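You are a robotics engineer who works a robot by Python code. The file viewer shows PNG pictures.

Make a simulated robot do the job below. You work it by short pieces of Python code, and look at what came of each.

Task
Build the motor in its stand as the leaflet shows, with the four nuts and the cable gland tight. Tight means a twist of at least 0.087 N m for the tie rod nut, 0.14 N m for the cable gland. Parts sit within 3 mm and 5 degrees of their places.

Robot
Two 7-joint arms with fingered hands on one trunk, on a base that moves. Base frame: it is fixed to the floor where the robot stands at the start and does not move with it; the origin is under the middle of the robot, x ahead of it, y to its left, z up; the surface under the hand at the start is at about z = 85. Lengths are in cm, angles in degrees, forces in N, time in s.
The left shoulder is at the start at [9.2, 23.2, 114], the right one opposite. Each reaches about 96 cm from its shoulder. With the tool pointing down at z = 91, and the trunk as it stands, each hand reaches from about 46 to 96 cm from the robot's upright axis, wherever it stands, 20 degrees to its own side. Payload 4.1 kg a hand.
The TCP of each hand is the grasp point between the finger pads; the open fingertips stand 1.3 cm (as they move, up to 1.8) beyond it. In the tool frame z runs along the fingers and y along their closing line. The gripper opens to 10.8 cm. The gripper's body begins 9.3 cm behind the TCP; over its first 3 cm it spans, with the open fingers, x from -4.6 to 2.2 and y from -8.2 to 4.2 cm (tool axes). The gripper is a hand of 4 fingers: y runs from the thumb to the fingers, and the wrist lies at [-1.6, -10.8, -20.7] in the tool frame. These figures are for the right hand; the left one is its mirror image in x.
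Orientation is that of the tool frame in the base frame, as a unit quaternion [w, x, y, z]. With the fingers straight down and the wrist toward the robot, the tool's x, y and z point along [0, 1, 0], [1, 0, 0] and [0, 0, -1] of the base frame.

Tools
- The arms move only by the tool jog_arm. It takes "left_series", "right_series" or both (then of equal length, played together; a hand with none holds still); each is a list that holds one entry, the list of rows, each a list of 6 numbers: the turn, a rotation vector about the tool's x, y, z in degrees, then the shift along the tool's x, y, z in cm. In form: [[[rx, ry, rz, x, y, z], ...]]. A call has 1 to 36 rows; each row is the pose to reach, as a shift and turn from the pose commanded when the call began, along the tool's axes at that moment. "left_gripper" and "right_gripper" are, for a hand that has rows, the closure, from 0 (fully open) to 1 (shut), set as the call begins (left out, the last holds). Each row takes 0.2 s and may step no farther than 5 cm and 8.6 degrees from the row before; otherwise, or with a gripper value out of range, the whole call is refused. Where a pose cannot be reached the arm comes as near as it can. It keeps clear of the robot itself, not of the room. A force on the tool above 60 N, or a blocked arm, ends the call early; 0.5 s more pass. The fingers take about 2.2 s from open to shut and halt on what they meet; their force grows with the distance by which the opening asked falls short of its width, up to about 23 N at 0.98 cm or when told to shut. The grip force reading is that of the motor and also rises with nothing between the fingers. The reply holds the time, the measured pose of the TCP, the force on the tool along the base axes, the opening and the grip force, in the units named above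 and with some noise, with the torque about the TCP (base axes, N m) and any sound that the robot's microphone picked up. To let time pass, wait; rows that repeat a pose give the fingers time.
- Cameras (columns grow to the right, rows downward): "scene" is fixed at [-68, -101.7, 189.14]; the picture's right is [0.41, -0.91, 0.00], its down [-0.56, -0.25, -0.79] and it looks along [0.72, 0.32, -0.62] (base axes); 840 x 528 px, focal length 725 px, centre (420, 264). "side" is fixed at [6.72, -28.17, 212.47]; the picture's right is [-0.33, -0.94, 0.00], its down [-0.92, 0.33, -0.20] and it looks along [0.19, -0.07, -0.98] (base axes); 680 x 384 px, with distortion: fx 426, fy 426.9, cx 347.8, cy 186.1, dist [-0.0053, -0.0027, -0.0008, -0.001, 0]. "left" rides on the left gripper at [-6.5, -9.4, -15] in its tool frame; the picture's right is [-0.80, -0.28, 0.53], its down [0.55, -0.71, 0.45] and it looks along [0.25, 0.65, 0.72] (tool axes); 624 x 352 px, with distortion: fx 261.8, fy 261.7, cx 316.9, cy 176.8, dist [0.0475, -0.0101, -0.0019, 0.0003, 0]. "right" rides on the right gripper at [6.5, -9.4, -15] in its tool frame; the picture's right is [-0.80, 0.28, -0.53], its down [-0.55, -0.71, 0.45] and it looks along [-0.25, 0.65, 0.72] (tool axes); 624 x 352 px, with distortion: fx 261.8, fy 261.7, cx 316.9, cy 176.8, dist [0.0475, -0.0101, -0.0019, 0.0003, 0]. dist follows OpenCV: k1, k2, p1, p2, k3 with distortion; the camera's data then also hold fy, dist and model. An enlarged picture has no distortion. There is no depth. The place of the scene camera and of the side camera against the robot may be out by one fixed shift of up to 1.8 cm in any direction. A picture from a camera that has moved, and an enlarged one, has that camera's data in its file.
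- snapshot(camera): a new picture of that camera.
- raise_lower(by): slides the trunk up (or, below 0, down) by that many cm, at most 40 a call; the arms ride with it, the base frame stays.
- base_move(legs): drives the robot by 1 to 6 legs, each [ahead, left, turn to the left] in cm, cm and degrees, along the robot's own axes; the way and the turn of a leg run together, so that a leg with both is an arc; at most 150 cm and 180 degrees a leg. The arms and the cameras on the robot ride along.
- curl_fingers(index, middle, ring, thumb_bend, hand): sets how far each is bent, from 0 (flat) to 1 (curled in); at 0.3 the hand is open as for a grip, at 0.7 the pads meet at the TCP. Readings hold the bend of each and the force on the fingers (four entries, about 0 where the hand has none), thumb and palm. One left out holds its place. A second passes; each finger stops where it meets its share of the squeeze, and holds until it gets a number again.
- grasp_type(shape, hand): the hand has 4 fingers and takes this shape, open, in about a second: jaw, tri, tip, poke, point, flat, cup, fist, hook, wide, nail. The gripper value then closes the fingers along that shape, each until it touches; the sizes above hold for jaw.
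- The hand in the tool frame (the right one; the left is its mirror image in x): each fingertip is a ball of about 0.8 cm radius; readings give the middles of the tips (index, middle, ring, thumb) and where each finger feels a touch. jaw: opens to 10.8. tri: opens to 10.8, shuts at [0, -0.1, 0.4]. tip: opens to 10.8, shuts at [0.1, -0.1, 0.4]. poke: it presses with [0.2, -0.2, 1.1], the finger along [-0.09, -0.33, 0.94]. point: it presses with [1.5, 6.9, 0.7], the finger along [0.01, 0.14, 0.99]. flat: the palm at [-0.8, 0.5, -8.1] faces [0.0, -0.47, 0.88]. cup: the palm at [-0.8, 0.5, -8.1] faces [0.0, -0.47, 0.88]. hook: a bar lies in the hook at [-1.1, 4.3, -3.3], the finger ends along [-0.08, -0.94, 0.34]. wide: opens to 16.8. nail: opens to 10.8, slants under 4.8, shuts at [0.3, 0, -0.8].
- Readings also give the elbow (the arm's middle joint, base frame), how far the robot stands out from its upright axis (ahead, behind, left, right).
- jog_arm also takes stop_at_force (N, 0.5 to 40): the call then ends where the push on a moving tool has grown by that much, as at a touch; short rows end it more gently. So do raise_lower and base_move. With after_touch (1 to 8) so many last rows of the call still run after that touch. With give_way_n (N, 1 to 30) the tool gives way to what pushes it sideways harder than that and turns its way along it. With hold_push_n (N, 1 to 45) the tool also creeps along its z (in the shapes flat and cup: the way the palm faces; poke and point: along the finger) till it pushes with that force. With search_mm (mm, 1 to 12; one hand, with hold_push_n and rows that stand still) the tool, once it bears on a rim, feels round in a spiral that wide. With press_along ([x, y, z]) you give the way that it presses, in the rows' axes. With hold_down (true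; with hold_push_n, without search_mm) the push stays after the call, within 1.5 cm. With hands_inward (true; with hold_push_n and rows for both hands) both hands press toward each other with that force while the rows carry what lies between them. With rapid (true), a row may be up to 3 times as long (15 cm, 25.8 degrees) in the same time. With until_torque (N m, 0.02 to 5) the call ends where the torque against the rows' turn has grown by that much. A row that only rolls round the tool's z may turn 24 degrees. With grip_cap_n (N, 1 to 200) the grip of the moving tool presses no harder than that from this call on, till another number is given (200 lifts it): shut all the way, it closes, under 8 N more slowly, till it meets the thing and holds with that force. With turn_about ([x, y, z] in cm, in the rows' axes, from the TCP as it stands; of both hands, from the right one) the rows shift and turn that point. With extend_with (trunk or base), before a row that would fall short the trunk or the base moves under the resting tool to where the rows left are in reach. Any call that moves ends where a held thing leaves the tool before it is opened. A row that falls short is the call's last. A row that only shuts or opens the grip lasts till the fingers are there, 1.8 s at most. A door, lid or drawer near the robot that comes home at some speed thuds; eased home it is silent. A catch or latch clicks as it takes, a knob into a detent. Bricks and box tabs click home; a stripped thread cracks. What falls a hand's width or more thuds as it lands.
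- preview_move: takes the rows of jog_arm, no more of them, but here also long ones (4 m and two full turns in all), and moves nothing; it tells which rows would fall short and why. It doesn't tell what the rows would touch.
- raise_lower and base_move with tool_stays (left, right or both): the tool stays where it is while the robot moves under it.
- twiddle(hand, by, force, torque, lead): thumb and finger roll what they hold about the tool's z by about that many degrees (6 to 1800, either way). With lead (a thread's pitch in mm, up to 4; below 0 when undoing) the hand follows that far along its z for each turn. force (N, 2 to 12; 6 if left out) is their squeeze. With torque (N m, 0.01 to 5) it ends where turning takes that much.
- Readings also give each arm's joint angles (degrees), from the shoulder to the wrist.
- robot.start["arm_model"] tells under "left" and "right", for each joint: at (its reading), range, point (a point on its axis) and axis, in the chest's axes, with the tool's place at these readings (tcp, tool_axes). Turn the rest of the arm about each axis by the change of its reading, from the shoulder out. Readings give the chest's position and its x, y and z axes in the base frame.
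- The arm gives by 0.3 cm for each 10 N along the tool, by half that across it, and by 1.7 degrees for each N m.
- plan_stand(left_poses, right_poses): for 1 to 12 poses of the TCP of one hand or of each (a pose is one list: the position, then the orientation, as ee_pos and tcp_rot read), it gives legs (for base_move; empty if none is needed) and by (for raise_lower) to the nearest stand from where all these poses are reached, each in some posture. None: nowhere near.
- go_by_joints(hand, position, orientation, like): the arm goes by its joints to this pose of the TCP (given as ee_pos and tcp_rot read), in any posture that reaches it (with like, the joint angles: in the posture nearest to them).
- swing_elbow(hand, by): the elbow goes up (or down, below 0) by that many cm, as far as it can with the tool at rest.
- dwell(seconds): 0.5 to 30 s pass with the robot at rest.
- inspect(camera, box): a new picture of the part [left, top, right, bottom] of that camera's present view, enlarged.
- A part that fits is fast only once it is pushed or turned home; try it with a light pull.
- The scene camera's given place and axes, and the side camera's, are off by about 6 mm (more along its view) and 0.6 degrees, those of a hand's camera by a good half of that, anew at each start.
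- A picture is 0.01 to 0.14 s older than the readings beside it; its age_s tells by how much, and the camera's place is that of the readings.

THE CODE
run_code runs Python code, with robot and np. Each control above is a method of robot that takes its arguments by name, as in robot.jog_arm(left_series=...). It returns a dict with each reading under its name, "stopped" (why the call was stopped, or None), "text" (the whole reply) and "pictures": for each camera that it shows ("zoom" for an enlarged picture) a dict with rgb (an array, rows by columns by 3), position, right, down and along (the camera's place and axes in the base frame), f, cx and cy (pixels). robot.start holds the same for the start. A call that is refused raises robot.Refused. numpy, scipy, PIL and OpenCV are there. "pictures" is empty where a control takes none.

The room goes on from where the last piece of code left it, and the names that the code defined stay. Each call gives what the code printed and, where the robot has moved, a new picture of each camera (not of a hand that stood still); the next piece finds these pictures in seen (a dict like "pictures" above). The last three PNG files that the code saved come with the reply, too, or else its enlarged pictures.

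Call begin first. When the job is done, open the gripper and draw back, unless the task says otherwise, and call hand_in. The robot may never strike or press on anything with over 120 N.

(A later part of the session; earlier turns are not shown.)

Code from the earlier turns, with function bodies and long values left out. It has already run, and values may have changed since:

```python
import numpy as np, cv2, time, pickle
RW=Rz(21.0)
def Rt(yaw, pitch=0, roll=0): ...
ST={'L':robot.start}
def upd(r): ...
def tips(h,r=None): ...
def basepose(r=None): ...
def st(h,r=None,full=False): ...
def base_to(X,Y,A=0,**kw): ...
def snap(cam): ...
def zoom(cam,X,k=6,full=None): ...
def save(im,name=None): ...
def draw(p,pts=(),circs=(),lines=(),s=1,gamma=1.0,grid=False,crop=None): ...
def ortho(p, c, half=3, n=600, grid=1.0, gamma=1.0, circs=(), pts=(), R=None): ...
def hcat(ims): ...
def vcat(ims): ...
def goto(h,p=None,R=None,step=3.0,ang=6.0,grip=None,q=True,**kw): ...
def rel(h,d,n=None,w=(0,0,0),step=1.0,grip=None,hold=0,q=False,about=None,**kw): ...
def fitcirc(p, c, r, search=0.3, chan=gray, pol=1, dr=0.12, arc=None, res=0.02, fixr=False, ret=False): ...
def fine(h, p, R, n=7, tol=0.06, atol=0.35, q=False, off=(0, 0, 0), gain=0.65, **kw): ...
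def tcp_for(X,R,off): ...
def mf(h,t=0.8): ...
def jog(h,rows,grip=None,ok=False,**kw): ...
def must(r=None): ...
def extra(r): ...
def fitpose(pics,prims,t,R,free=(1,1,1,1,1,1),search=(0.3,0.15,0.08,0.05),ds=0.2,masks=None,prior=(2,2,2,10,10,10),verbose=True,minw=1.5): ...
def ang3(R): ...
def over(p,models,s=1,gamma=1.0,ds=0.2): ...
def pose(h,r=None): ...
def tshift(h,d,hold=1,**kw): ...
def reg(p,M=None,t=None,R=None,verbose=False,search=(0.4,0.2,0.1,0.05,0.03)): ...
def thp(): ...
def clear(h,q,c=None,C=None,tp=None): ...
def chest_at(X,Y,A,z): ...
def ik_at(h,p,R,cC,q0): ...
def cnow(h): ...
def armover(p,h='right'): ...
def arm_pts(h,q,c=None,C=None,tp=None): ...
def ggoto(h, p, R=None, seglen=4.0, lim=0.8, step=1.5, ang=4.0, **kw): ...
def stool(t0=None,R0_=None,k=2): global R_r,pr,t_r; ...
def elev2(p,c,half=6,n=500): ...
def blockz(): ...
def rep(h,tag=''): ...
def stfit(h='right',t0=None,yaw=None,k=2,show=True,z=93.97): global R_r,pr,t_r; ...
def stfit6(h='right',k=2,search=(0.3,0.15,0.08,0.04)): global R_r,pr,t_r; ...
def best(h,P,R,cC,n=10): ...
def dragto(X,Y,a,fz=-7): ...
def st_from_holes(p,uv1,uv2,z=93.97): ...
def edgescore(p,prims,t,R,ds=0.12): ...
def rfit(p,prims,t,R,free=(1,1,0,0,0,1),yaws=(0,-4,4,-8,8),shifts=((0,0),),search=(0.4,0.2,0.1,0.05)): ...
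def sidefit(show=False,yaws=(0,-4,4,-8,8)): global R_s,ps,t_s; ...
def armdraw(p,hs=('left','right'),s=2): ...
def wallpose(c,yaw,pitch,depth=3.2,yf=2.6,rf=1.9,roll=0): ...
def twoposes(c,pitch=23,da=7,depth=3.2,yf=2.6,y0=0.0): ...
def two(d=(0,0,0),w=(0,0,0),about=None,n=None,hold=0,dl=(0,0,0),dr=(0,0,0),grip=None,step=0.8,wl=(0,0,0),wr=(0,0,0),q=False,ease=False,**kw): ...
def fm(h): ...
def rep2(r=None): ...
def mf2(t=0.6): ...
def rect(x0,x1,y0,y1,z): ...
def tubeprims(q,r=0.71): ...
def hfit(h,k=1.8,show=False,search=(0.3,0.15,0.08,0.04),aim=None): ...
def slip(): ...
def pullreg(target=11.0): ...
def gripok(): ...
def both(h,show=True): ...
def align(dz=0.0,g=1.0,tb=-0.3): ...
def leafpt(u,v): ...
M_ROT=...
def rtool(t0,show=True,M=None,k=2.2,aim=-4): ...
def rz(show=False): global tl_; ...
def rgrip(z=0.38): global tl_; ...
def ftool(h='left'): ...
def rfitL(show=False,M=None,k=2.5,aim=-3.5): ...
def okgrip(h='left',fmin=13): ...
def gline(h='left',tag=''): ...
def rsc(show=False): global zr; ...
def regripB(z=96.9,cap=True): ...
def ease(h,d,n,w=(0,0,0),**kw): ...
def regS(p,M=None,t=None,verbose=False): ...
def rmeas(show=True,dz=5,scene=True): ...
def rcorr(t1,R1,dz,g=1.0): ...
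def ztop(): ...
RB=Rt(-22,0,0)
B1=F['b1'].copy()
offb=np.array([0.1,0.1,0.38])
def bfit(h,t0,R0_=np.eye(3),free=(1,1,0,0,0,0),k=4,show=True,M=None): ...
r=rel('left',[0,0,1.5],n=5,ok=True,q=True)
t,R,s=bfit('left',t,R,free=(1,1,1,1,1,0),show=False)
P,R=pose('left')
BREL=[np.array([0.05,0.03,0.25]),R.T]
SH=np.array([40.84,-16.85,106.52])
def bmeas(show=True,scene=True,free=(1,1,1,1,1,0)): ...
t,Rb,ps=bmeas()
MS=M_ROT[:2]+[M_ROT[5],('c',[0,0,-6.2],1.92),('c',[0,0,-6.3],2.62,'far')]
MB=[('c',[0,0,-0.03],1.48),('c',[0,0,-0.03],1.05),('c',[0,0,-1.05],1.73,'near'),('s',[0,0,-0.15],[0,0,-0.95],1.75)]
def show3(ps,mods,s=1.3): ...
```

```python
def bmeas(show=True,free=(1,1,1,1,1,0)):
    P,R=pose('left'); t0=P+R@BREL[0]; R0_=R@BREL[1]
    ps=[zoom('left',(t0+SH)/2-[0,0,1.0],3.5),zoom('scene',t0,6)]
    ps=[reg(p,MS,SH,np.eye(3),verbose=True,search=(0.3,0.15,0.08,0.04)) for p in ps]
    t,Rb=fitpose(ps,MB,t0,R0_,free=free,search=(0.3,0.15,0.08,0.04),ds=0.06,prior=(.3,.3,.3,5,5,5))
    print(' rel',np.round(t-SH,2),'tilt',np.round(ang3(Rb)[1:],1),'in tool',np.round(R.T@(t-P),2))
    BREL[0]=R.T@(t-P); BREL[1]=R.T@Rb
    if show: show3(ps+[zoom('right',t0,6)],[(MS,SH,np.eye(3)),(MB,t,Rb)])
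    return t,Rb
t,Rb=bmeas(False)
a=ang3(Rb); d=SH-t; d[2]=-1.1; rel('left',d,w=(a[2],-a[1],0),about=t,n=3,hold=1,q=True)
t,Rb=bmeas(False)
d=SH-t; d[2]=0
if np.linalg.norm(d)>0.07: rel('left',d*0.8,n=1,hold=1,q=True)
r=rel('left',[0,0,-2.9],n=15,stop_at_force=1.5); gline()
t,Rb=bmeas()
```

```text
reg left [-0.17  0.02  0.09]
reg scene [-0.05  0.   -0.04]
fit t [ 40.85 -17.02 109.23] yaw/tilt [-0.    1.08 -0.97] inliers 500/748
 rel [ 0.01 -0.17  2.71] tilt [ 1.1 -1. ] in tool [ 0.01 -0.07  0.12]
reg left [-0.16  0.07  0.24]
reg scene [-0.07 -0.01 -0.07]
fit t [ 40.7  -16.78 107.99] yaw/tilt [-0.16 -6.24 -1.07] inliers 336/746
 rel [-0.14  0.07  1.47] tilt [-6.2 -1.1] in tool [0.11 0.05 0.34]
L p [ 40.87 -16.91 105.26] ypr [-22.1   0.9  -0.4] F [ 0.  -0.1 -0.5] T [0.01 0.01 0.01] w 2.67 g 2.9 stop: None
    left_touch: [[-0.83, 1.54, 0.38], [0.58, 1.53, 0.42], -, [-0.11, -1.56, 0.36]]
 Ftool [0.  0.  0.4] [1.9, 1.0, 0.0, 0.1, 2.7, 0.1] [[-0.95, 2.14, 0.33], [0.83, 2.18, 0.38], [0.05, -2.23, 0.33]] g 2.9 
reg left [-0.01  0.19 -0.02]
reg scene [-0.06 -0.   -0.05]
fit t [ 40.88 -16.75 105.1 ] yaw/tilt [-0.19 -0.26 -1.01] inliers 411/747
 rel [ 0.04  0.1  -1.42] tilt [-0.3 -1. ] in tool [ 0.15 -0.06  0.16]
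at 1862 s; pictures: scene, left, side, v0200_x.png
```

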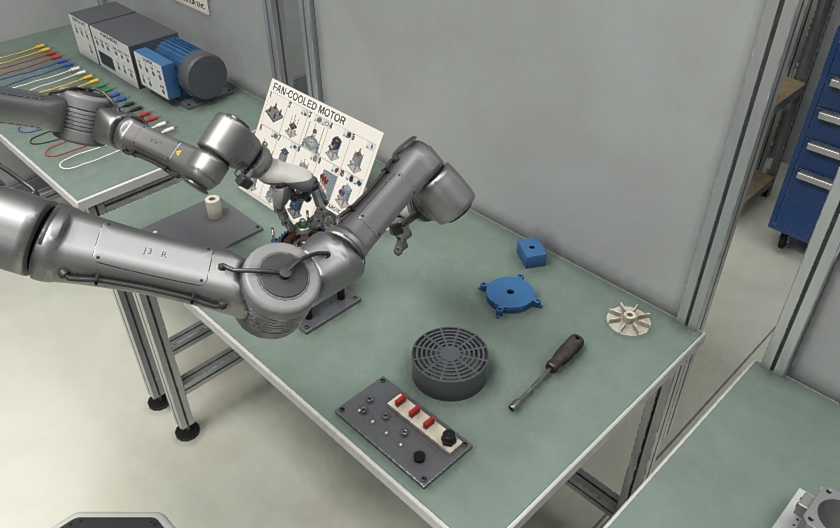

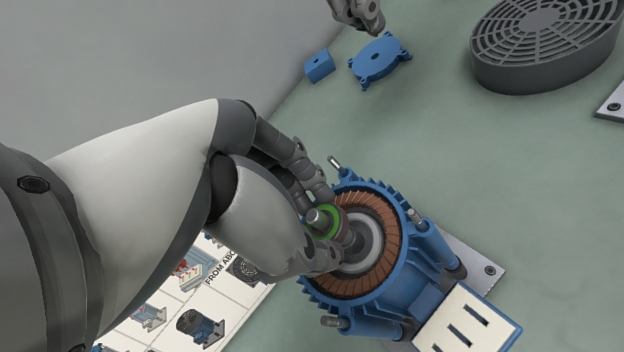

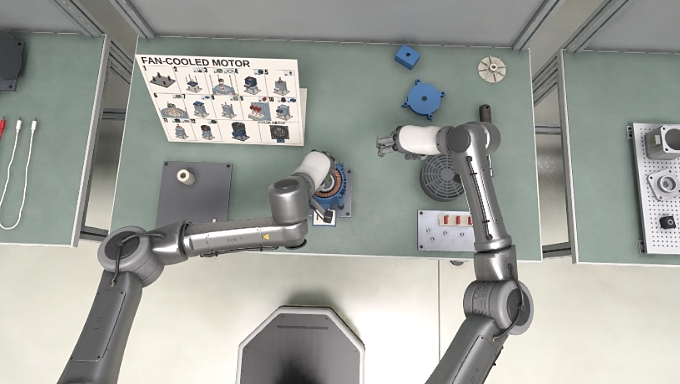

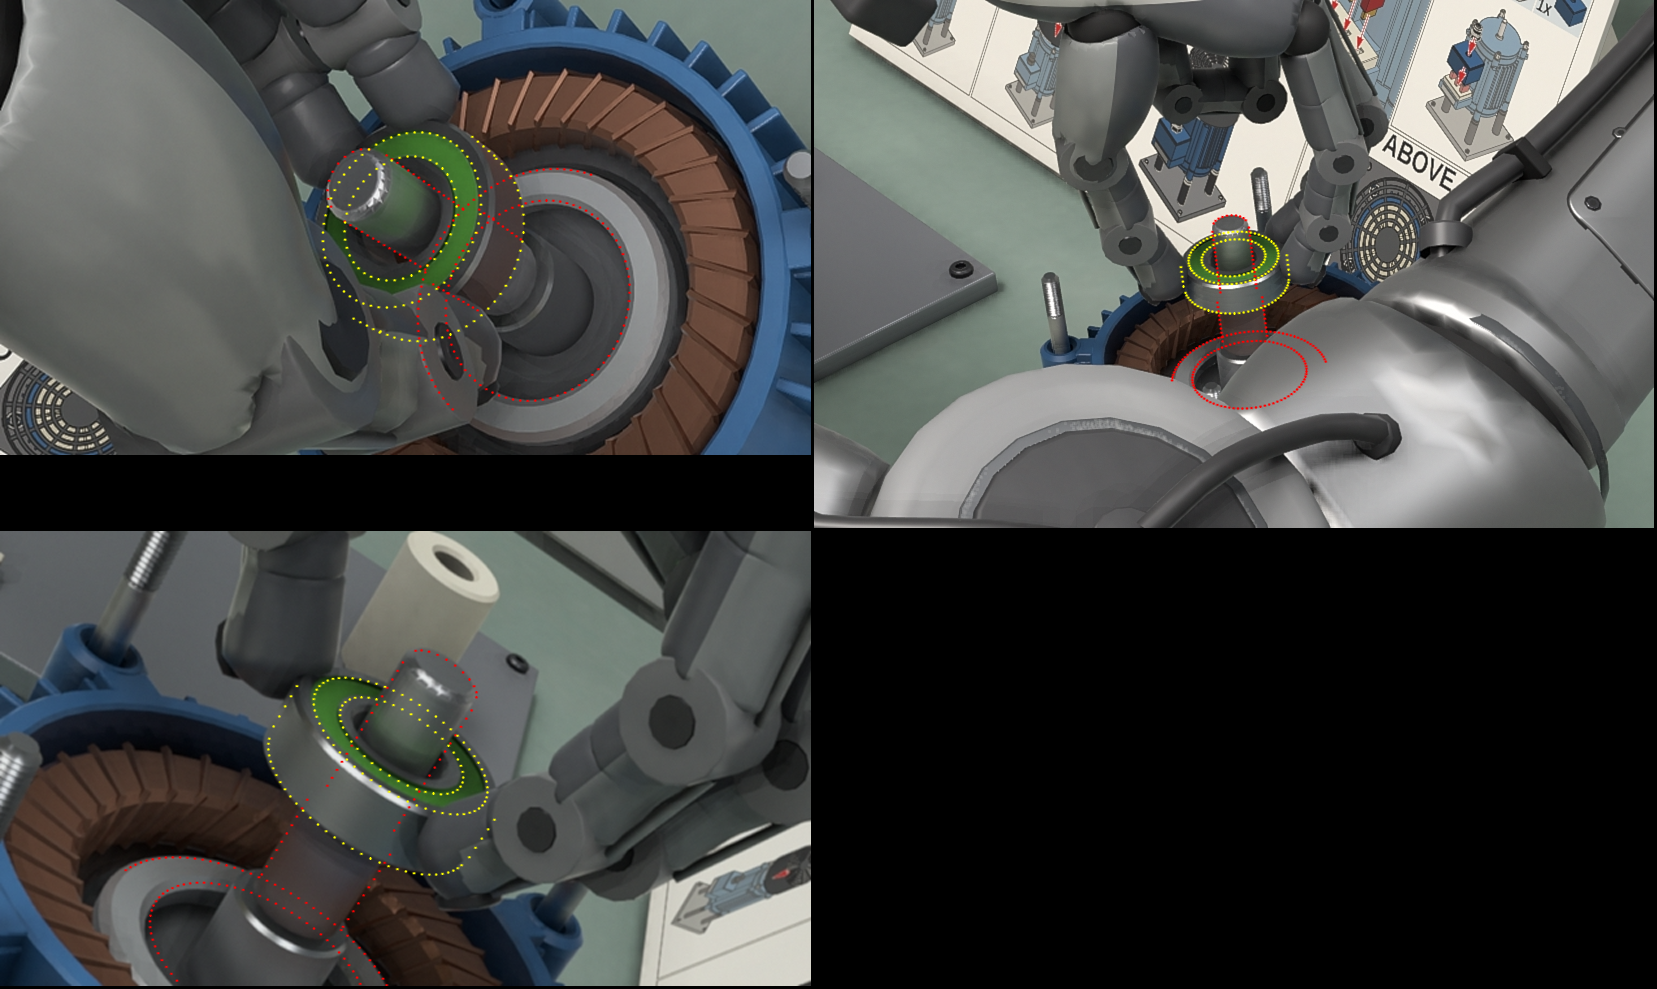

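```python
rel('left',[-0.02,-0.07,-0.15],w=(-0.7,0,0),about=t,n=2,hold=1,q=True)
for i in range(13):
    r=rel('left',[0,0,-0.2],n=1,hold=2,q=True,ok=True); f=RW@np.array(r['left_mean force']); print(round(pose('left')[0][2],2),np.round(f,1),r['left_finger forces'],r['stopped'])
    if f[2]>1.0 or r['stopped']: break
t,Rb=bmeas()
```

```text
104.95 [ 0.1 -0.2 -0.4] [1.9, 1.1, 0.1, 0.1, 2.8, 0.0] None
104.87 [-0.1  0.5  0.2] [2.0, 0.9, 0.0, 0.0, 2.8, 0.0] None
104.75 [-0.1  0.2 -0.2] [1.9, 0.9, 0.1, 0.0, 2.8, 0.0] None
104.46 [-0.5  0.3 -0.2] [2.0, 0.9, 0.0, 0.0, 3.0, 0.1] None
104.28 [ 0.1  0.4 -0.5] [1.8, 1.0, 0.0, 0.0, 3.0, 0.1] None
104.18 [ 0.1  0.4 -0.6] [2.1, 1.0, 0.1, 0.0, 2.9, 0.1] None
103.84 [ 0.  -0.  -0.4] [2.0, 1.0, 0.1, 0.0, 2.7, 0.1] None
103.69 [ 0.3  1.1 -0.6] [1.9, 1.2, 0.1, 0.1, 3.1, 0.0] None
103.5 [-0.   0.6 -0.1] [2.0, 1.1, 0.1, 0.1, 2.9, 0.0] None
103.35 [-0.2  0.8 -0.4] [1.8, 1.0, 0.0, 0.0, 3.2, 0.0] None
103.02 [ 0.3  1.4 -0.4] [1.7, 1.0, 0.0, 0.0, 3.3, 0.0] None
103.04 [0.6 0.8 0.4] [2.2, 1.2, 0.0, 0.0, 3.0, 0.0] None
102.83 [0.5 0.3 2.4] [2.2, 1.1, 0.0, 0.0, 3.3, 0.0] None
reg left [ 0.26  0.09 -0.49]
reg scene [-0.07  0.04 -0.01]
fit t [ 40.85 -16.84 102.68] yaw/tilt [-0.23 -0.55 -1.18] inliers 340/748
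 rel [ 0.01  0.01 -3.84] tilt [-0.6 -1.2] in tool [0.05 0.01 0.15]
at 1877 s; pictures: scene, left, side, v0201_x.png
```

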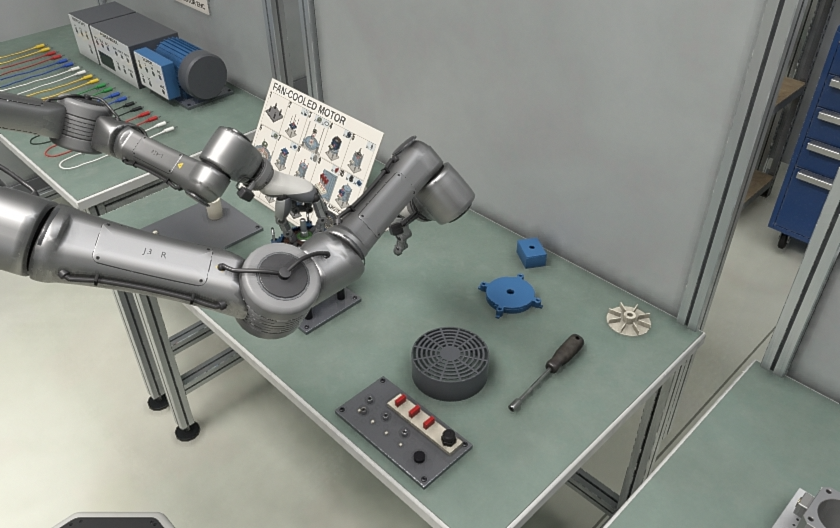

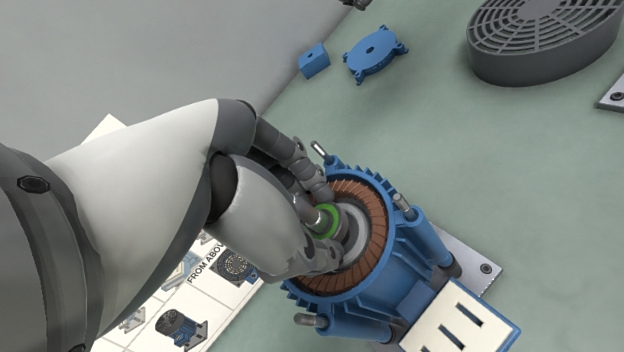

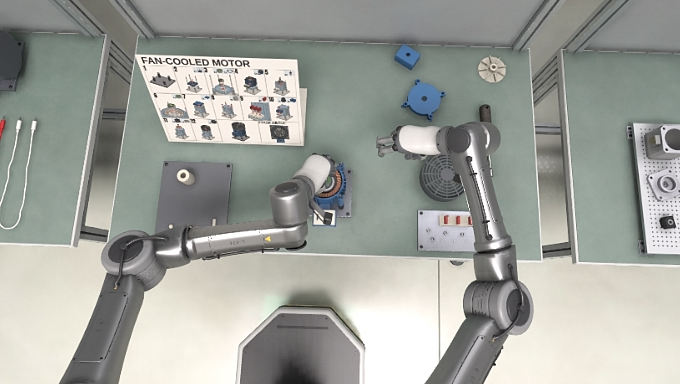

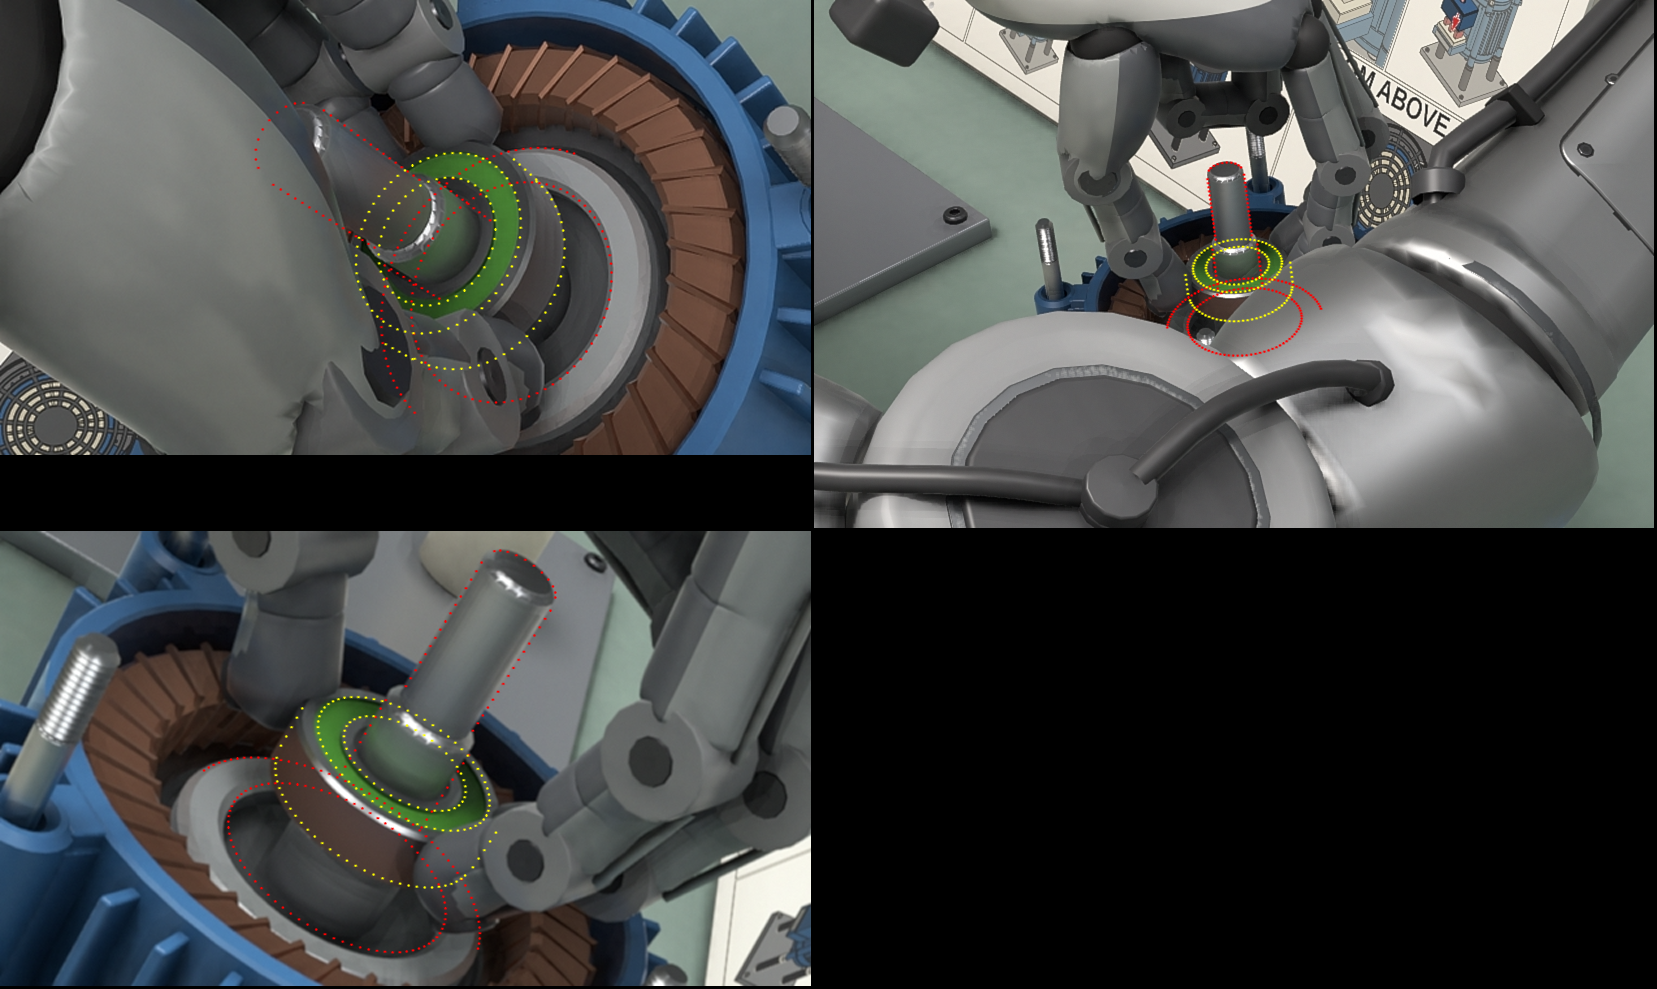

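```python
r=jog('left',[[0]*6]*6,grip=0.55,ok=True); r=rel('left',[0,0,8],n=8,stop_at_force=4); must(r)
pl=zoom('left',SH-[0,0,3.5],5); pr=zoom('right',SH-[0,0,3.5],6)
goto('left',[38,12,118],Rt(-50,10),step=4); goto('right',[47,-40,118],Rt(64,5),step=4)
base_to(-3,-25,0); must(); st('left'); st('right')
save(hcat([draw(pl,s=1.3),draw(pr,s=1.3)]))
US=np.array([71.54,-46.5,86.77])
ggoto('right',US+[-1,-3,12],Rt(63.6,0),seglen=10,step=3)
p=zoom('right',US,2.5); save(draw(p,s=2,gamma=0.8))
```

```text
L p [ 40.81 -16.93 110.63] ypr [-22.    1.5  -1.2] F [ 0.  -0.9  0.9] T [-0.01 -0.01  0.  ] w 4.66 g 0.1 stop: None
base [ -3.5  -25.24   0.  ] None 
L p [ 58.92  -6.83 118.27] ypr [-50.   10.1  -0.2] F [ 0.2  1.1 -0.5] T [ 0.05  0.02 -0.02] w 4.66 g 0.1 stop: None
R p [ 68.34 -58.89 117.91] ypr [64.2  5.   0.2] F [-0.6 -0.4 -0.1] T [-0.01 -0.01 -0.03] w 5.28 g 0.1 stop: None
R p [ 70.57 -49.39  98.68] ypr [63.5  0.1 -0.2] F [ 0.2  0.3 -0.2] T [-0.03 -0.01  0.03] w 5.28 g 0.0 stop: None
right {'leafA': 41.6, 'leafH': 34.5, 'wall': 15.2, 'table': 21.8, 'motor': 35.3, 'rotor': 81.0} elb [ 33.4 -67.5 124.1]
at 1895 s; pictures: scene, right, left, side, v0202_x.png, v0203_x.png
```

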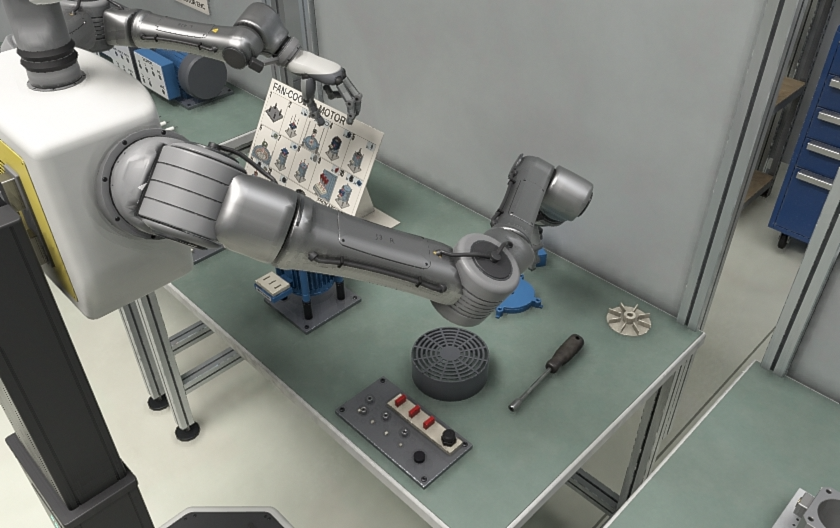

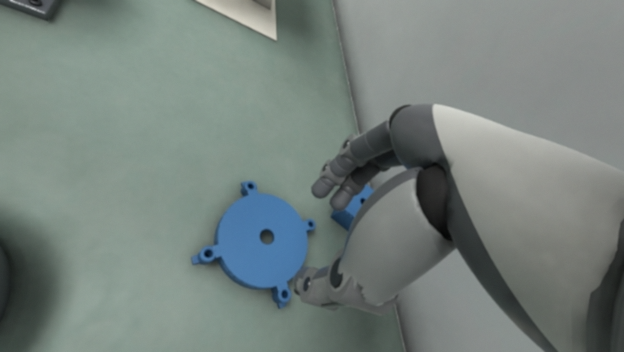

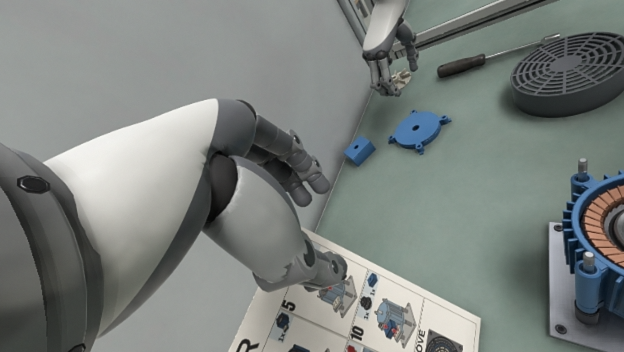

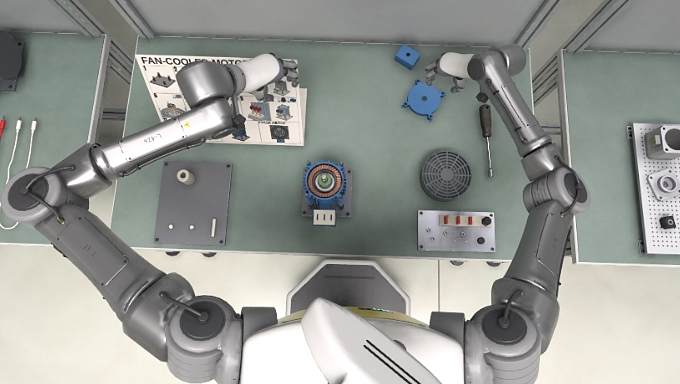

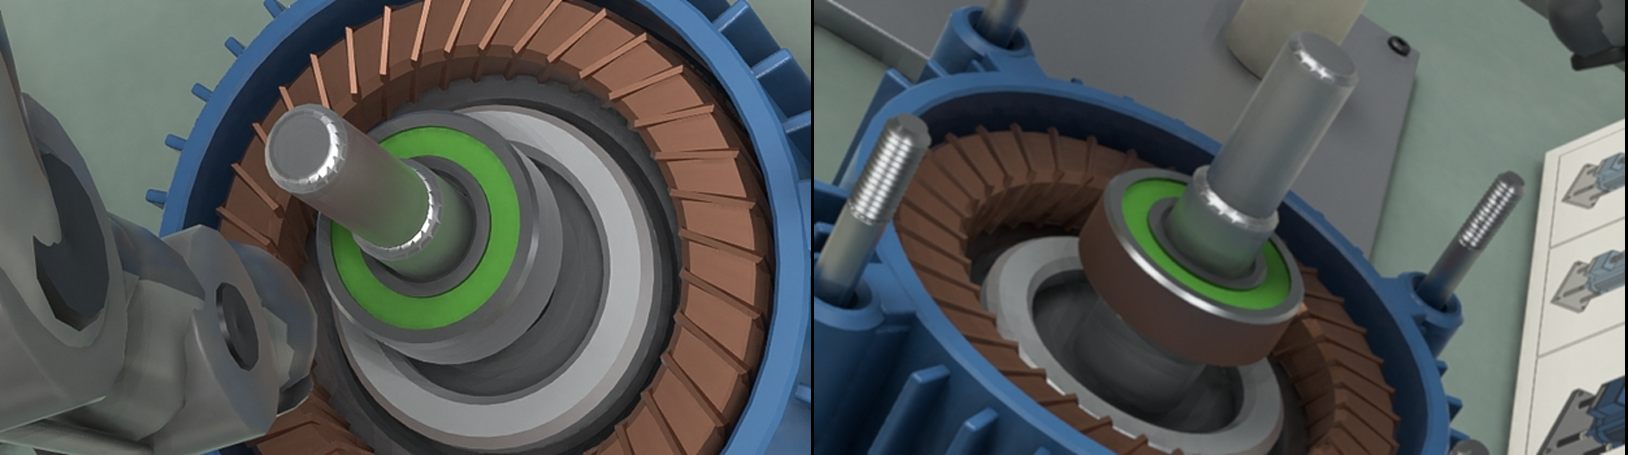

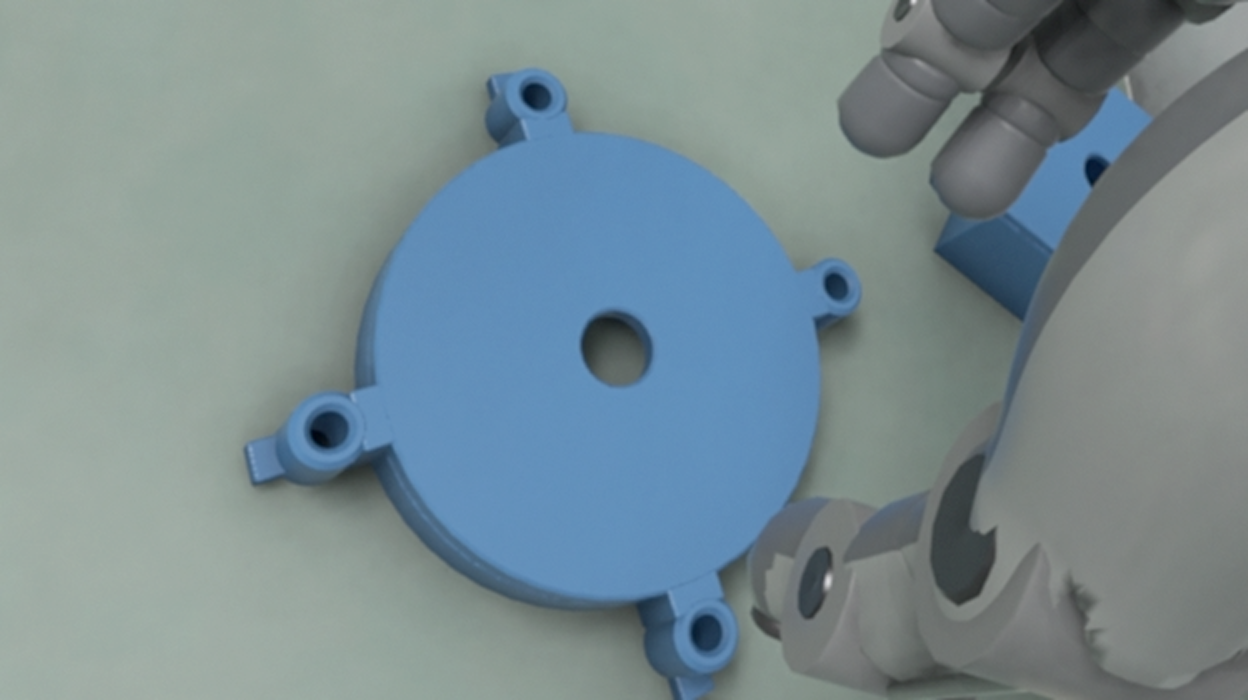

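```python
import inspect as _i, time
rep('right'); rep('left'); print(tips('right')); print(basepose())
p=zoom('right',US,3); s_=snap('side'); 
print(p['rgb'].shape)
a=ortho(p,US,9,700)
save(hcat([draw(p,s=1.0),a]))
print(ST['L'].keys())
```

```text
R [ 70.57 -49.39  98.68] [63.5  0.1 -0.2] F [ 0.2  0.3 -0.2] T [-0.03 -0.01  0.03] ff [0.1, 0.0, 0.0, 0.0, 0.1, 0.0] w 5.28 t 1894.6 
 L [ 58.98  -6.67 118.17] [-50.   10.1  -0.2] F [-0.6 -0.9 -0.4] T [-0.05 -0.02  0.05] ff [0.0, 0.0, 0.1, 0.0, 0.0, 0.0] w 4.66 t 1894.6 
[[ 71.319 -45.854  98.172]
 [ 72.875 -46.698  98.289]
 [ 72.619 -51.254 104.689]
 [ 69.201 -52.733  98.405]]
[ -3.501 -25.23    0.   ]
(350, 624, 3)
dict_keys(['stopped', 'text', 'clock', 'left_ee_pos', 'left_tcp_rot', 'left_wrist_force', 'left_torque', 'left_gripper_width', 'left_grip_force', 'left_shape', 'left_bend', 'left_finger forces', 'left_fingertips', 'left_joint angles', 'left_elbow', 'right_ee_pos', 'right_tcp_rot', 'right_wrist_force', 'right_torque', 'right_gripper_width', 'right_grip_force', 'right_shape', 'right_bend', 'right_finger forces', 'right_fingertips', 'right_joint angles', 'right_elbow', 'trunk travel left (down, up)', 'robot x, y, heading', 'stands out', 'chest position', 'chest axes', 'pictures', 'arm_model', 'left_mean force', 'right_mean force', "left joints allow a turn about the tool's z of", "right joints allow a turn about the tool's z of", 'right hand out of reach, approached as far as the arm can', 'right_touch', 'stopped in row 1 (right hand)', 'stopped in row 12 (right hand)', 'stopped in row 3 (right hand)', 'stopped in row 10 (right hand)', 'stopped in row 5 (right hand)', 'stopped in row 11 (right hand)', 'stopped in row 9 (right hand)', 'stopped in row 14 (right hand)', 'left_touch', 'stopped in row 8 (right hand)', 'stopped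 in row 13 (right hand)', 'stopped in row 7 (right hand)', 'stopped in row 13 (left hand)', 'stopped in row 5 (left hand)', 'stopped in row 4 (left hand)', 'stopped in row 3 (left hand)', 'stopped in row 7 (left hand)', 'stopped in row 10 (left hand)'])
at 1895 s; pictures: v0204_x.png
```

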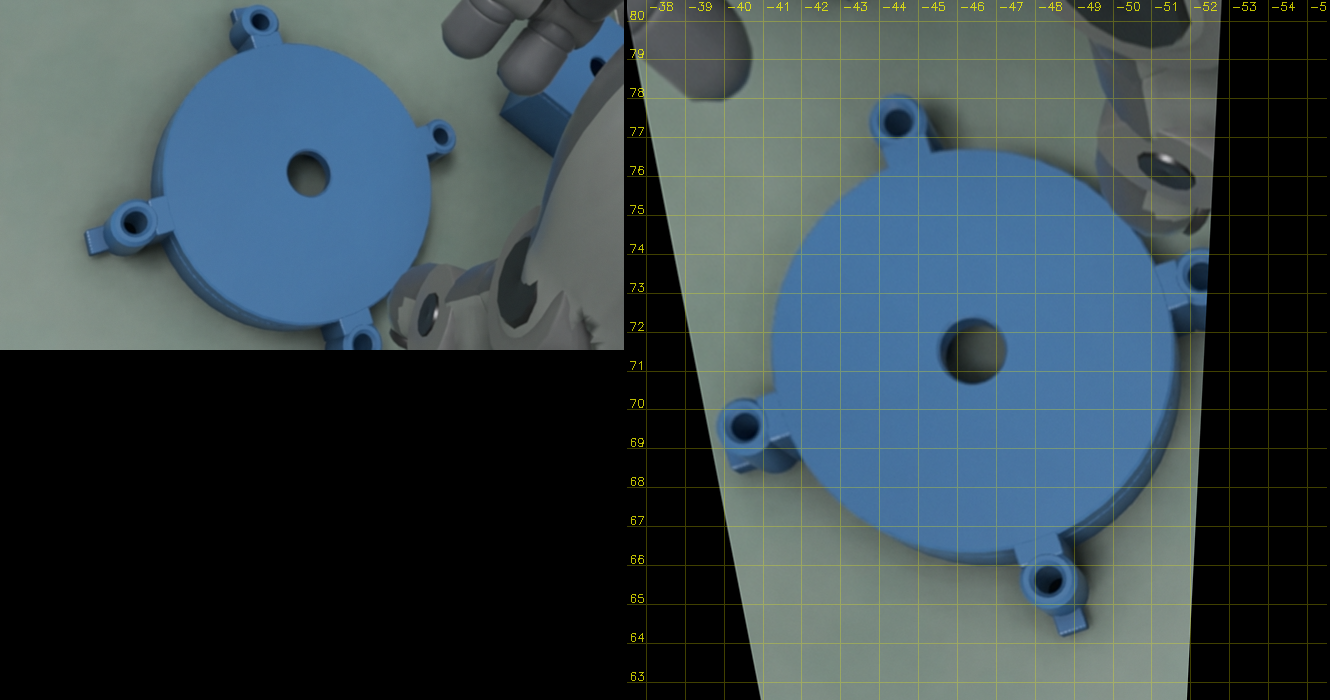

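```python
def tt(h='right'):
    r=ST['L']; print(r[h+'_shape'],r[h+'_gripper_width'],r[h+'_fingertips'],r[h+'_bend'])
r=jog('right',[np.zeros(6)]*2,grip=0.0); tt()
p1=snap('right'); pl=zoom('left',pose('right')[0]+np.array([0,0,4]),2)
r=upd(robot.grasp_type(shape='wide',hand='right')); tt()
for g in (0.27,0.33,0.38,0.43):
    r=jog('right',[np.zeros(6)],grip=g); tt()
    if g==0.38: p2=snap('right'); pl2=zoom('left',pose('right')[0]+np.array([0,0,4]),2)
save(vcat([hcat([p1['rgb'],p2['rgb']]),hcat([pl['rgb'],pl2['rgb']])]))
```

```text
tri 10.35 [[0.98, 6.15, 0.35], [-0.94, 6.19, 0.41], [-2.69, -0.74, -6.0], [-0.64, -6.1, 0.19]] [0.3, 0.3, 0.95, 0.32]
wide 16.3 [[0.87, 8.97, -1.87], [-0.95, 8.89, -1.64], [-3.01, 8.29, -1.69], [-0.99, -8.88, -1.48]] [0.13, 0.16, 0.17, 0.0]
wide 12.07 [[0.85, 6.86, 0.01], [-0.87, 6.87, -0.03], [-2.75, 6.9, -0.43], [-0.81, -6.78, -0.19]] [0.27, 0.27, 0.26, 0.13]
wide 11.22 [[0.76, 6.36, 0.3], [-1.04, 6.32, 0.26], [-2.7, 6.37, -0.03], [-0.81, -6.37, 0.04]] [0.3, 0.29, 0.29, 0.32]
wide 10.71 [[0.86, 6.0, 0.44], [-1.08, 6.08, 0.38], [-2.64, 6.07, 0.11], [-0.74, -5.77, 0.31]] [0.31, 0.31, 0.31, 0.16]
wide 9.66 [[0.89, 5.64, 0.48], [-1.01, 5.57, 0.36], [-2.71, 5.62, 0.07], [-0.56, -5.1, 0.25]] [0.33, 0.35, 0.34, 0.36]
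at 1906 s; pictures: scene, right, side, v0205_x.png
```

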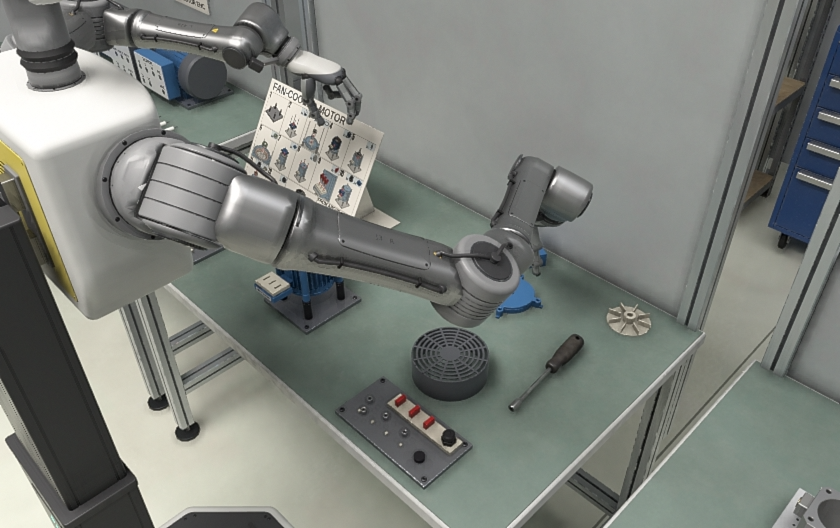

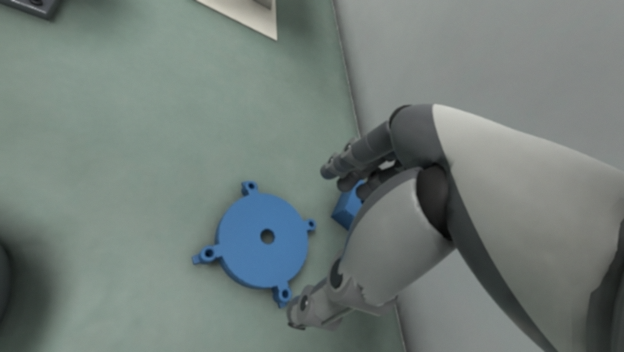

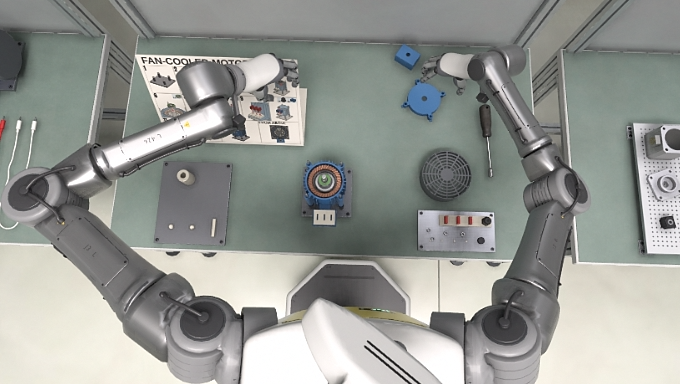

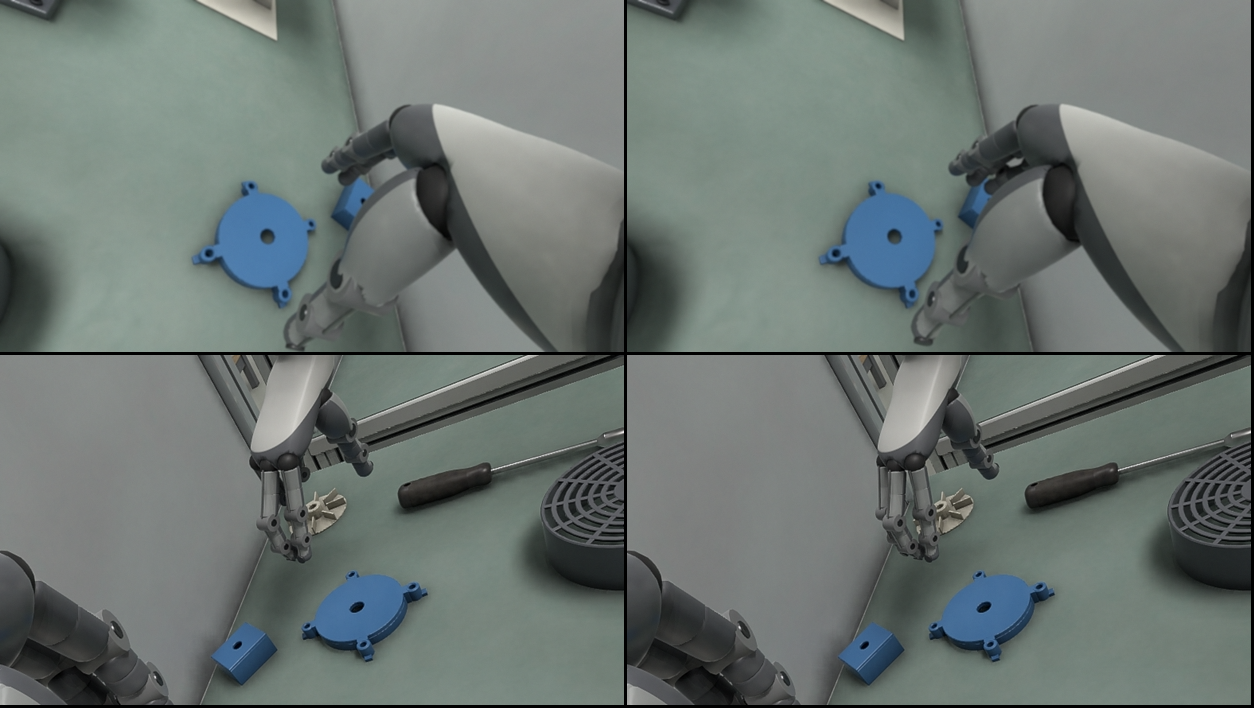

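```python
Rg=Rt(63.6)
r=jog('right',[np.zeros(6)],grip=0.27)
tg=np.array([US[0],US[1],90.0])-Rg@np.array([-0.85,0.1,0]); print(tg)
goto('right',tg,Rg,step=1.5); fine('right',tg,Rg,q=True); rep('right')
p=zoom('right',US,2); 
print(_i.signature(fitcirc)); 
c1=fitcirc(p,US,5.15,search=0.3,pol=1); print(c1)
c2=fitcirc(p,US,0.85,search=0.25,pol=-1); print(c2)
T=tips('right'); 
save(hcat([draw(p,circs=[(US,5.15),(US,0.85)],pts=list(T),s=1.5),ortho(p,US,8,600,circs=[(US,5.15),(US,0.85)])]))
```

```text
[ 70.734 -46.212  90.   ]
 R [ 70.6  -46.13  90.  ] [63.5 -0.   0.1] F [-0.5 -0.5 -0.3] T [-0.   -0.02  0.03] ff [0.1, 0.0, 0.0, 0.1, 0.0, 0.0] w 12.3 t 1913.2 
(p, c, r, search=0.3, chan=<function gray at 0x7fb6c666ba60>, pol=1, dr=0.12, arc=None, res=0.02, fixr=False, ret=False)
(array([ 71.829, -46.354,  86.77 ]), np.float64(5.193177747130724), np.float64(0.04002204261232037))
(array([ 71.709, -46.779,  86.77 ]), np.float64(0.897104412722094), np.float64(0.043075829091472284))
at 1913 s; pictures: scene, right, side, v0206_x.png
```

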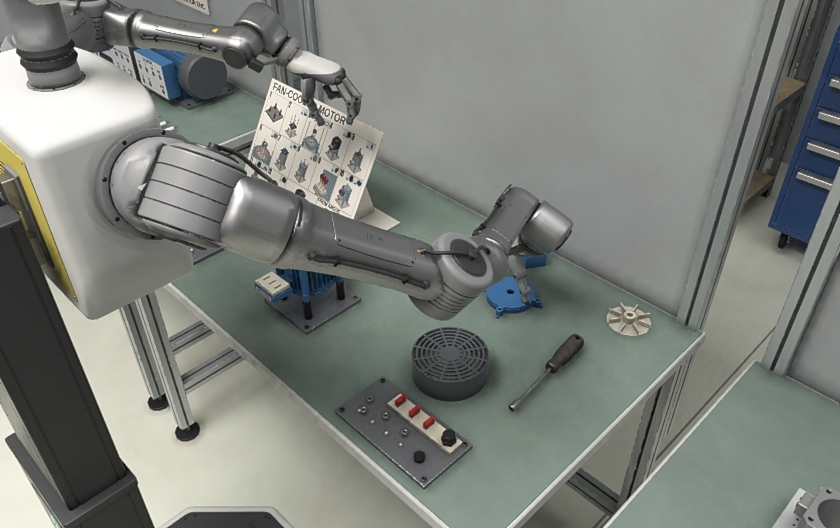

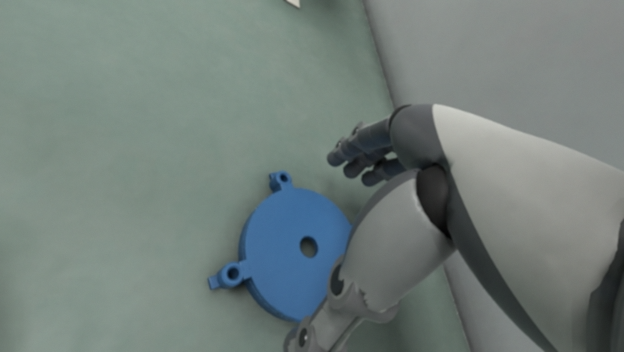

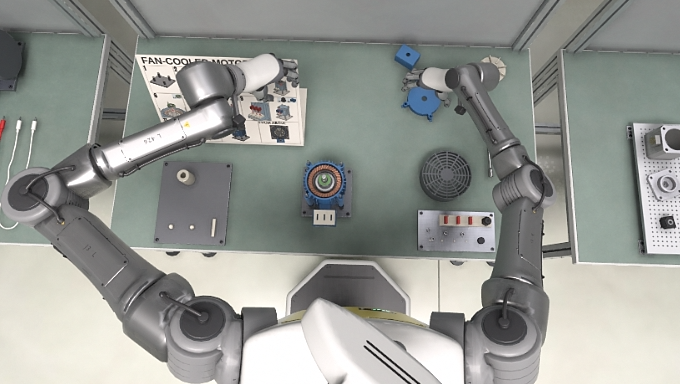

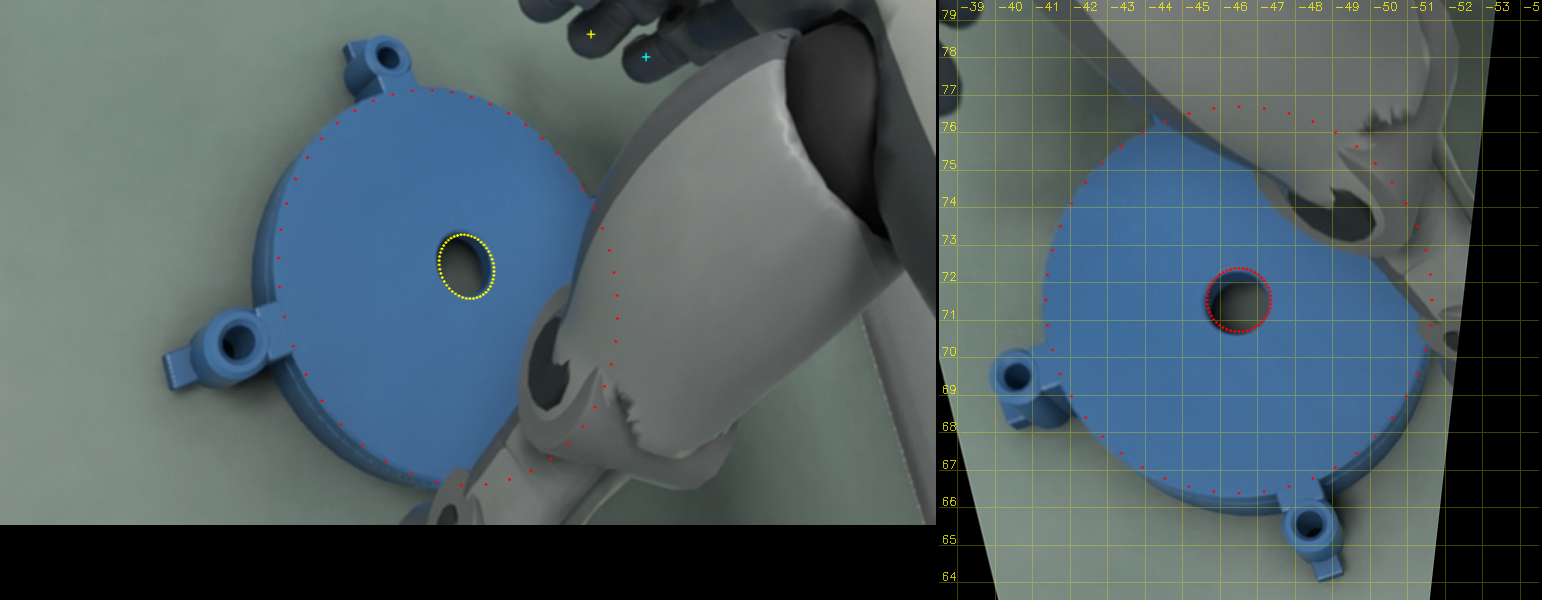

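```python
rel('right',(0.05,-0.03,-2.8),step=0.7); rep('right')
r=jog('right',[np.zeros(6)],grip=0.31); tt()
r=rel('right',(0,0,-1.3),n=8,stop_at_force=2,ok=True); rep('right'); print(tips('right'),extra(r))
mf('right'); rep('right')
```

```text
R p [ 70.71 -46.23  87.22] ypr [63.4  0.   0.3] F [ 0.4 -0.1  0. ] T [0.   0.   0.01] w 12.3 g 0.0 stop: None
 R [ 70.71 -46.23  87.22] [63.4  0.   0.3] F [ 0.4 -0.1  0. ] T [0.   0.   0.01] ff [0.1, 0.0, 0.0, 0.0, 0.1, 0.1] w 12.3 t 1914.6 
wide 11.19 [[0.91, 6.11, 0.35], [-0.95, 6.41, 0.23], [-2.69, 6.65, -0.19], [-0.66, -5.74, 0.11]] [0.32, 0.29, 0.27, 0.36]
R p [ 70.87 -46.25  85.95] ypr [63.4  0.2  0.1] F [0.  0.  1.8] T [ 0.14 -0.04  0.05] w 11.74 g 0.2 stop: None
    right_touch: [-, [-1.31, 6.88, 0.96], -, -]
 R [ 70.87 -46.25  85.95] [63.4  0.2  0.1] F [0.  0.  1.8] T [ 0.14 -0.04  0.05] ff [0.0, 1.5, 0.0, 0.0, 0.1, 0.0] w 11.74 t 1917.5 
[[ 73.002 -40.004  85.825]
 [ 74.557 -40.695  85.803]
 [ 76.26  -41.517  86.16 ]
 [ 68.628 -52.378  86.065]] right_touch: [-, [-1.31, 6.88, 0.96], -, -]
 R [ 70.88 -46.26  85.98] [63.4  0.4  0. ] F [-0.5  0.1  2.1] T [ 0.13 -0.12  0.05] ff [0.0, 2.6, 0.0, 0.0, 0.0, 0.1] w 11.69 t 1918.3
at 1918 s; pictures: scene, right, side
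```

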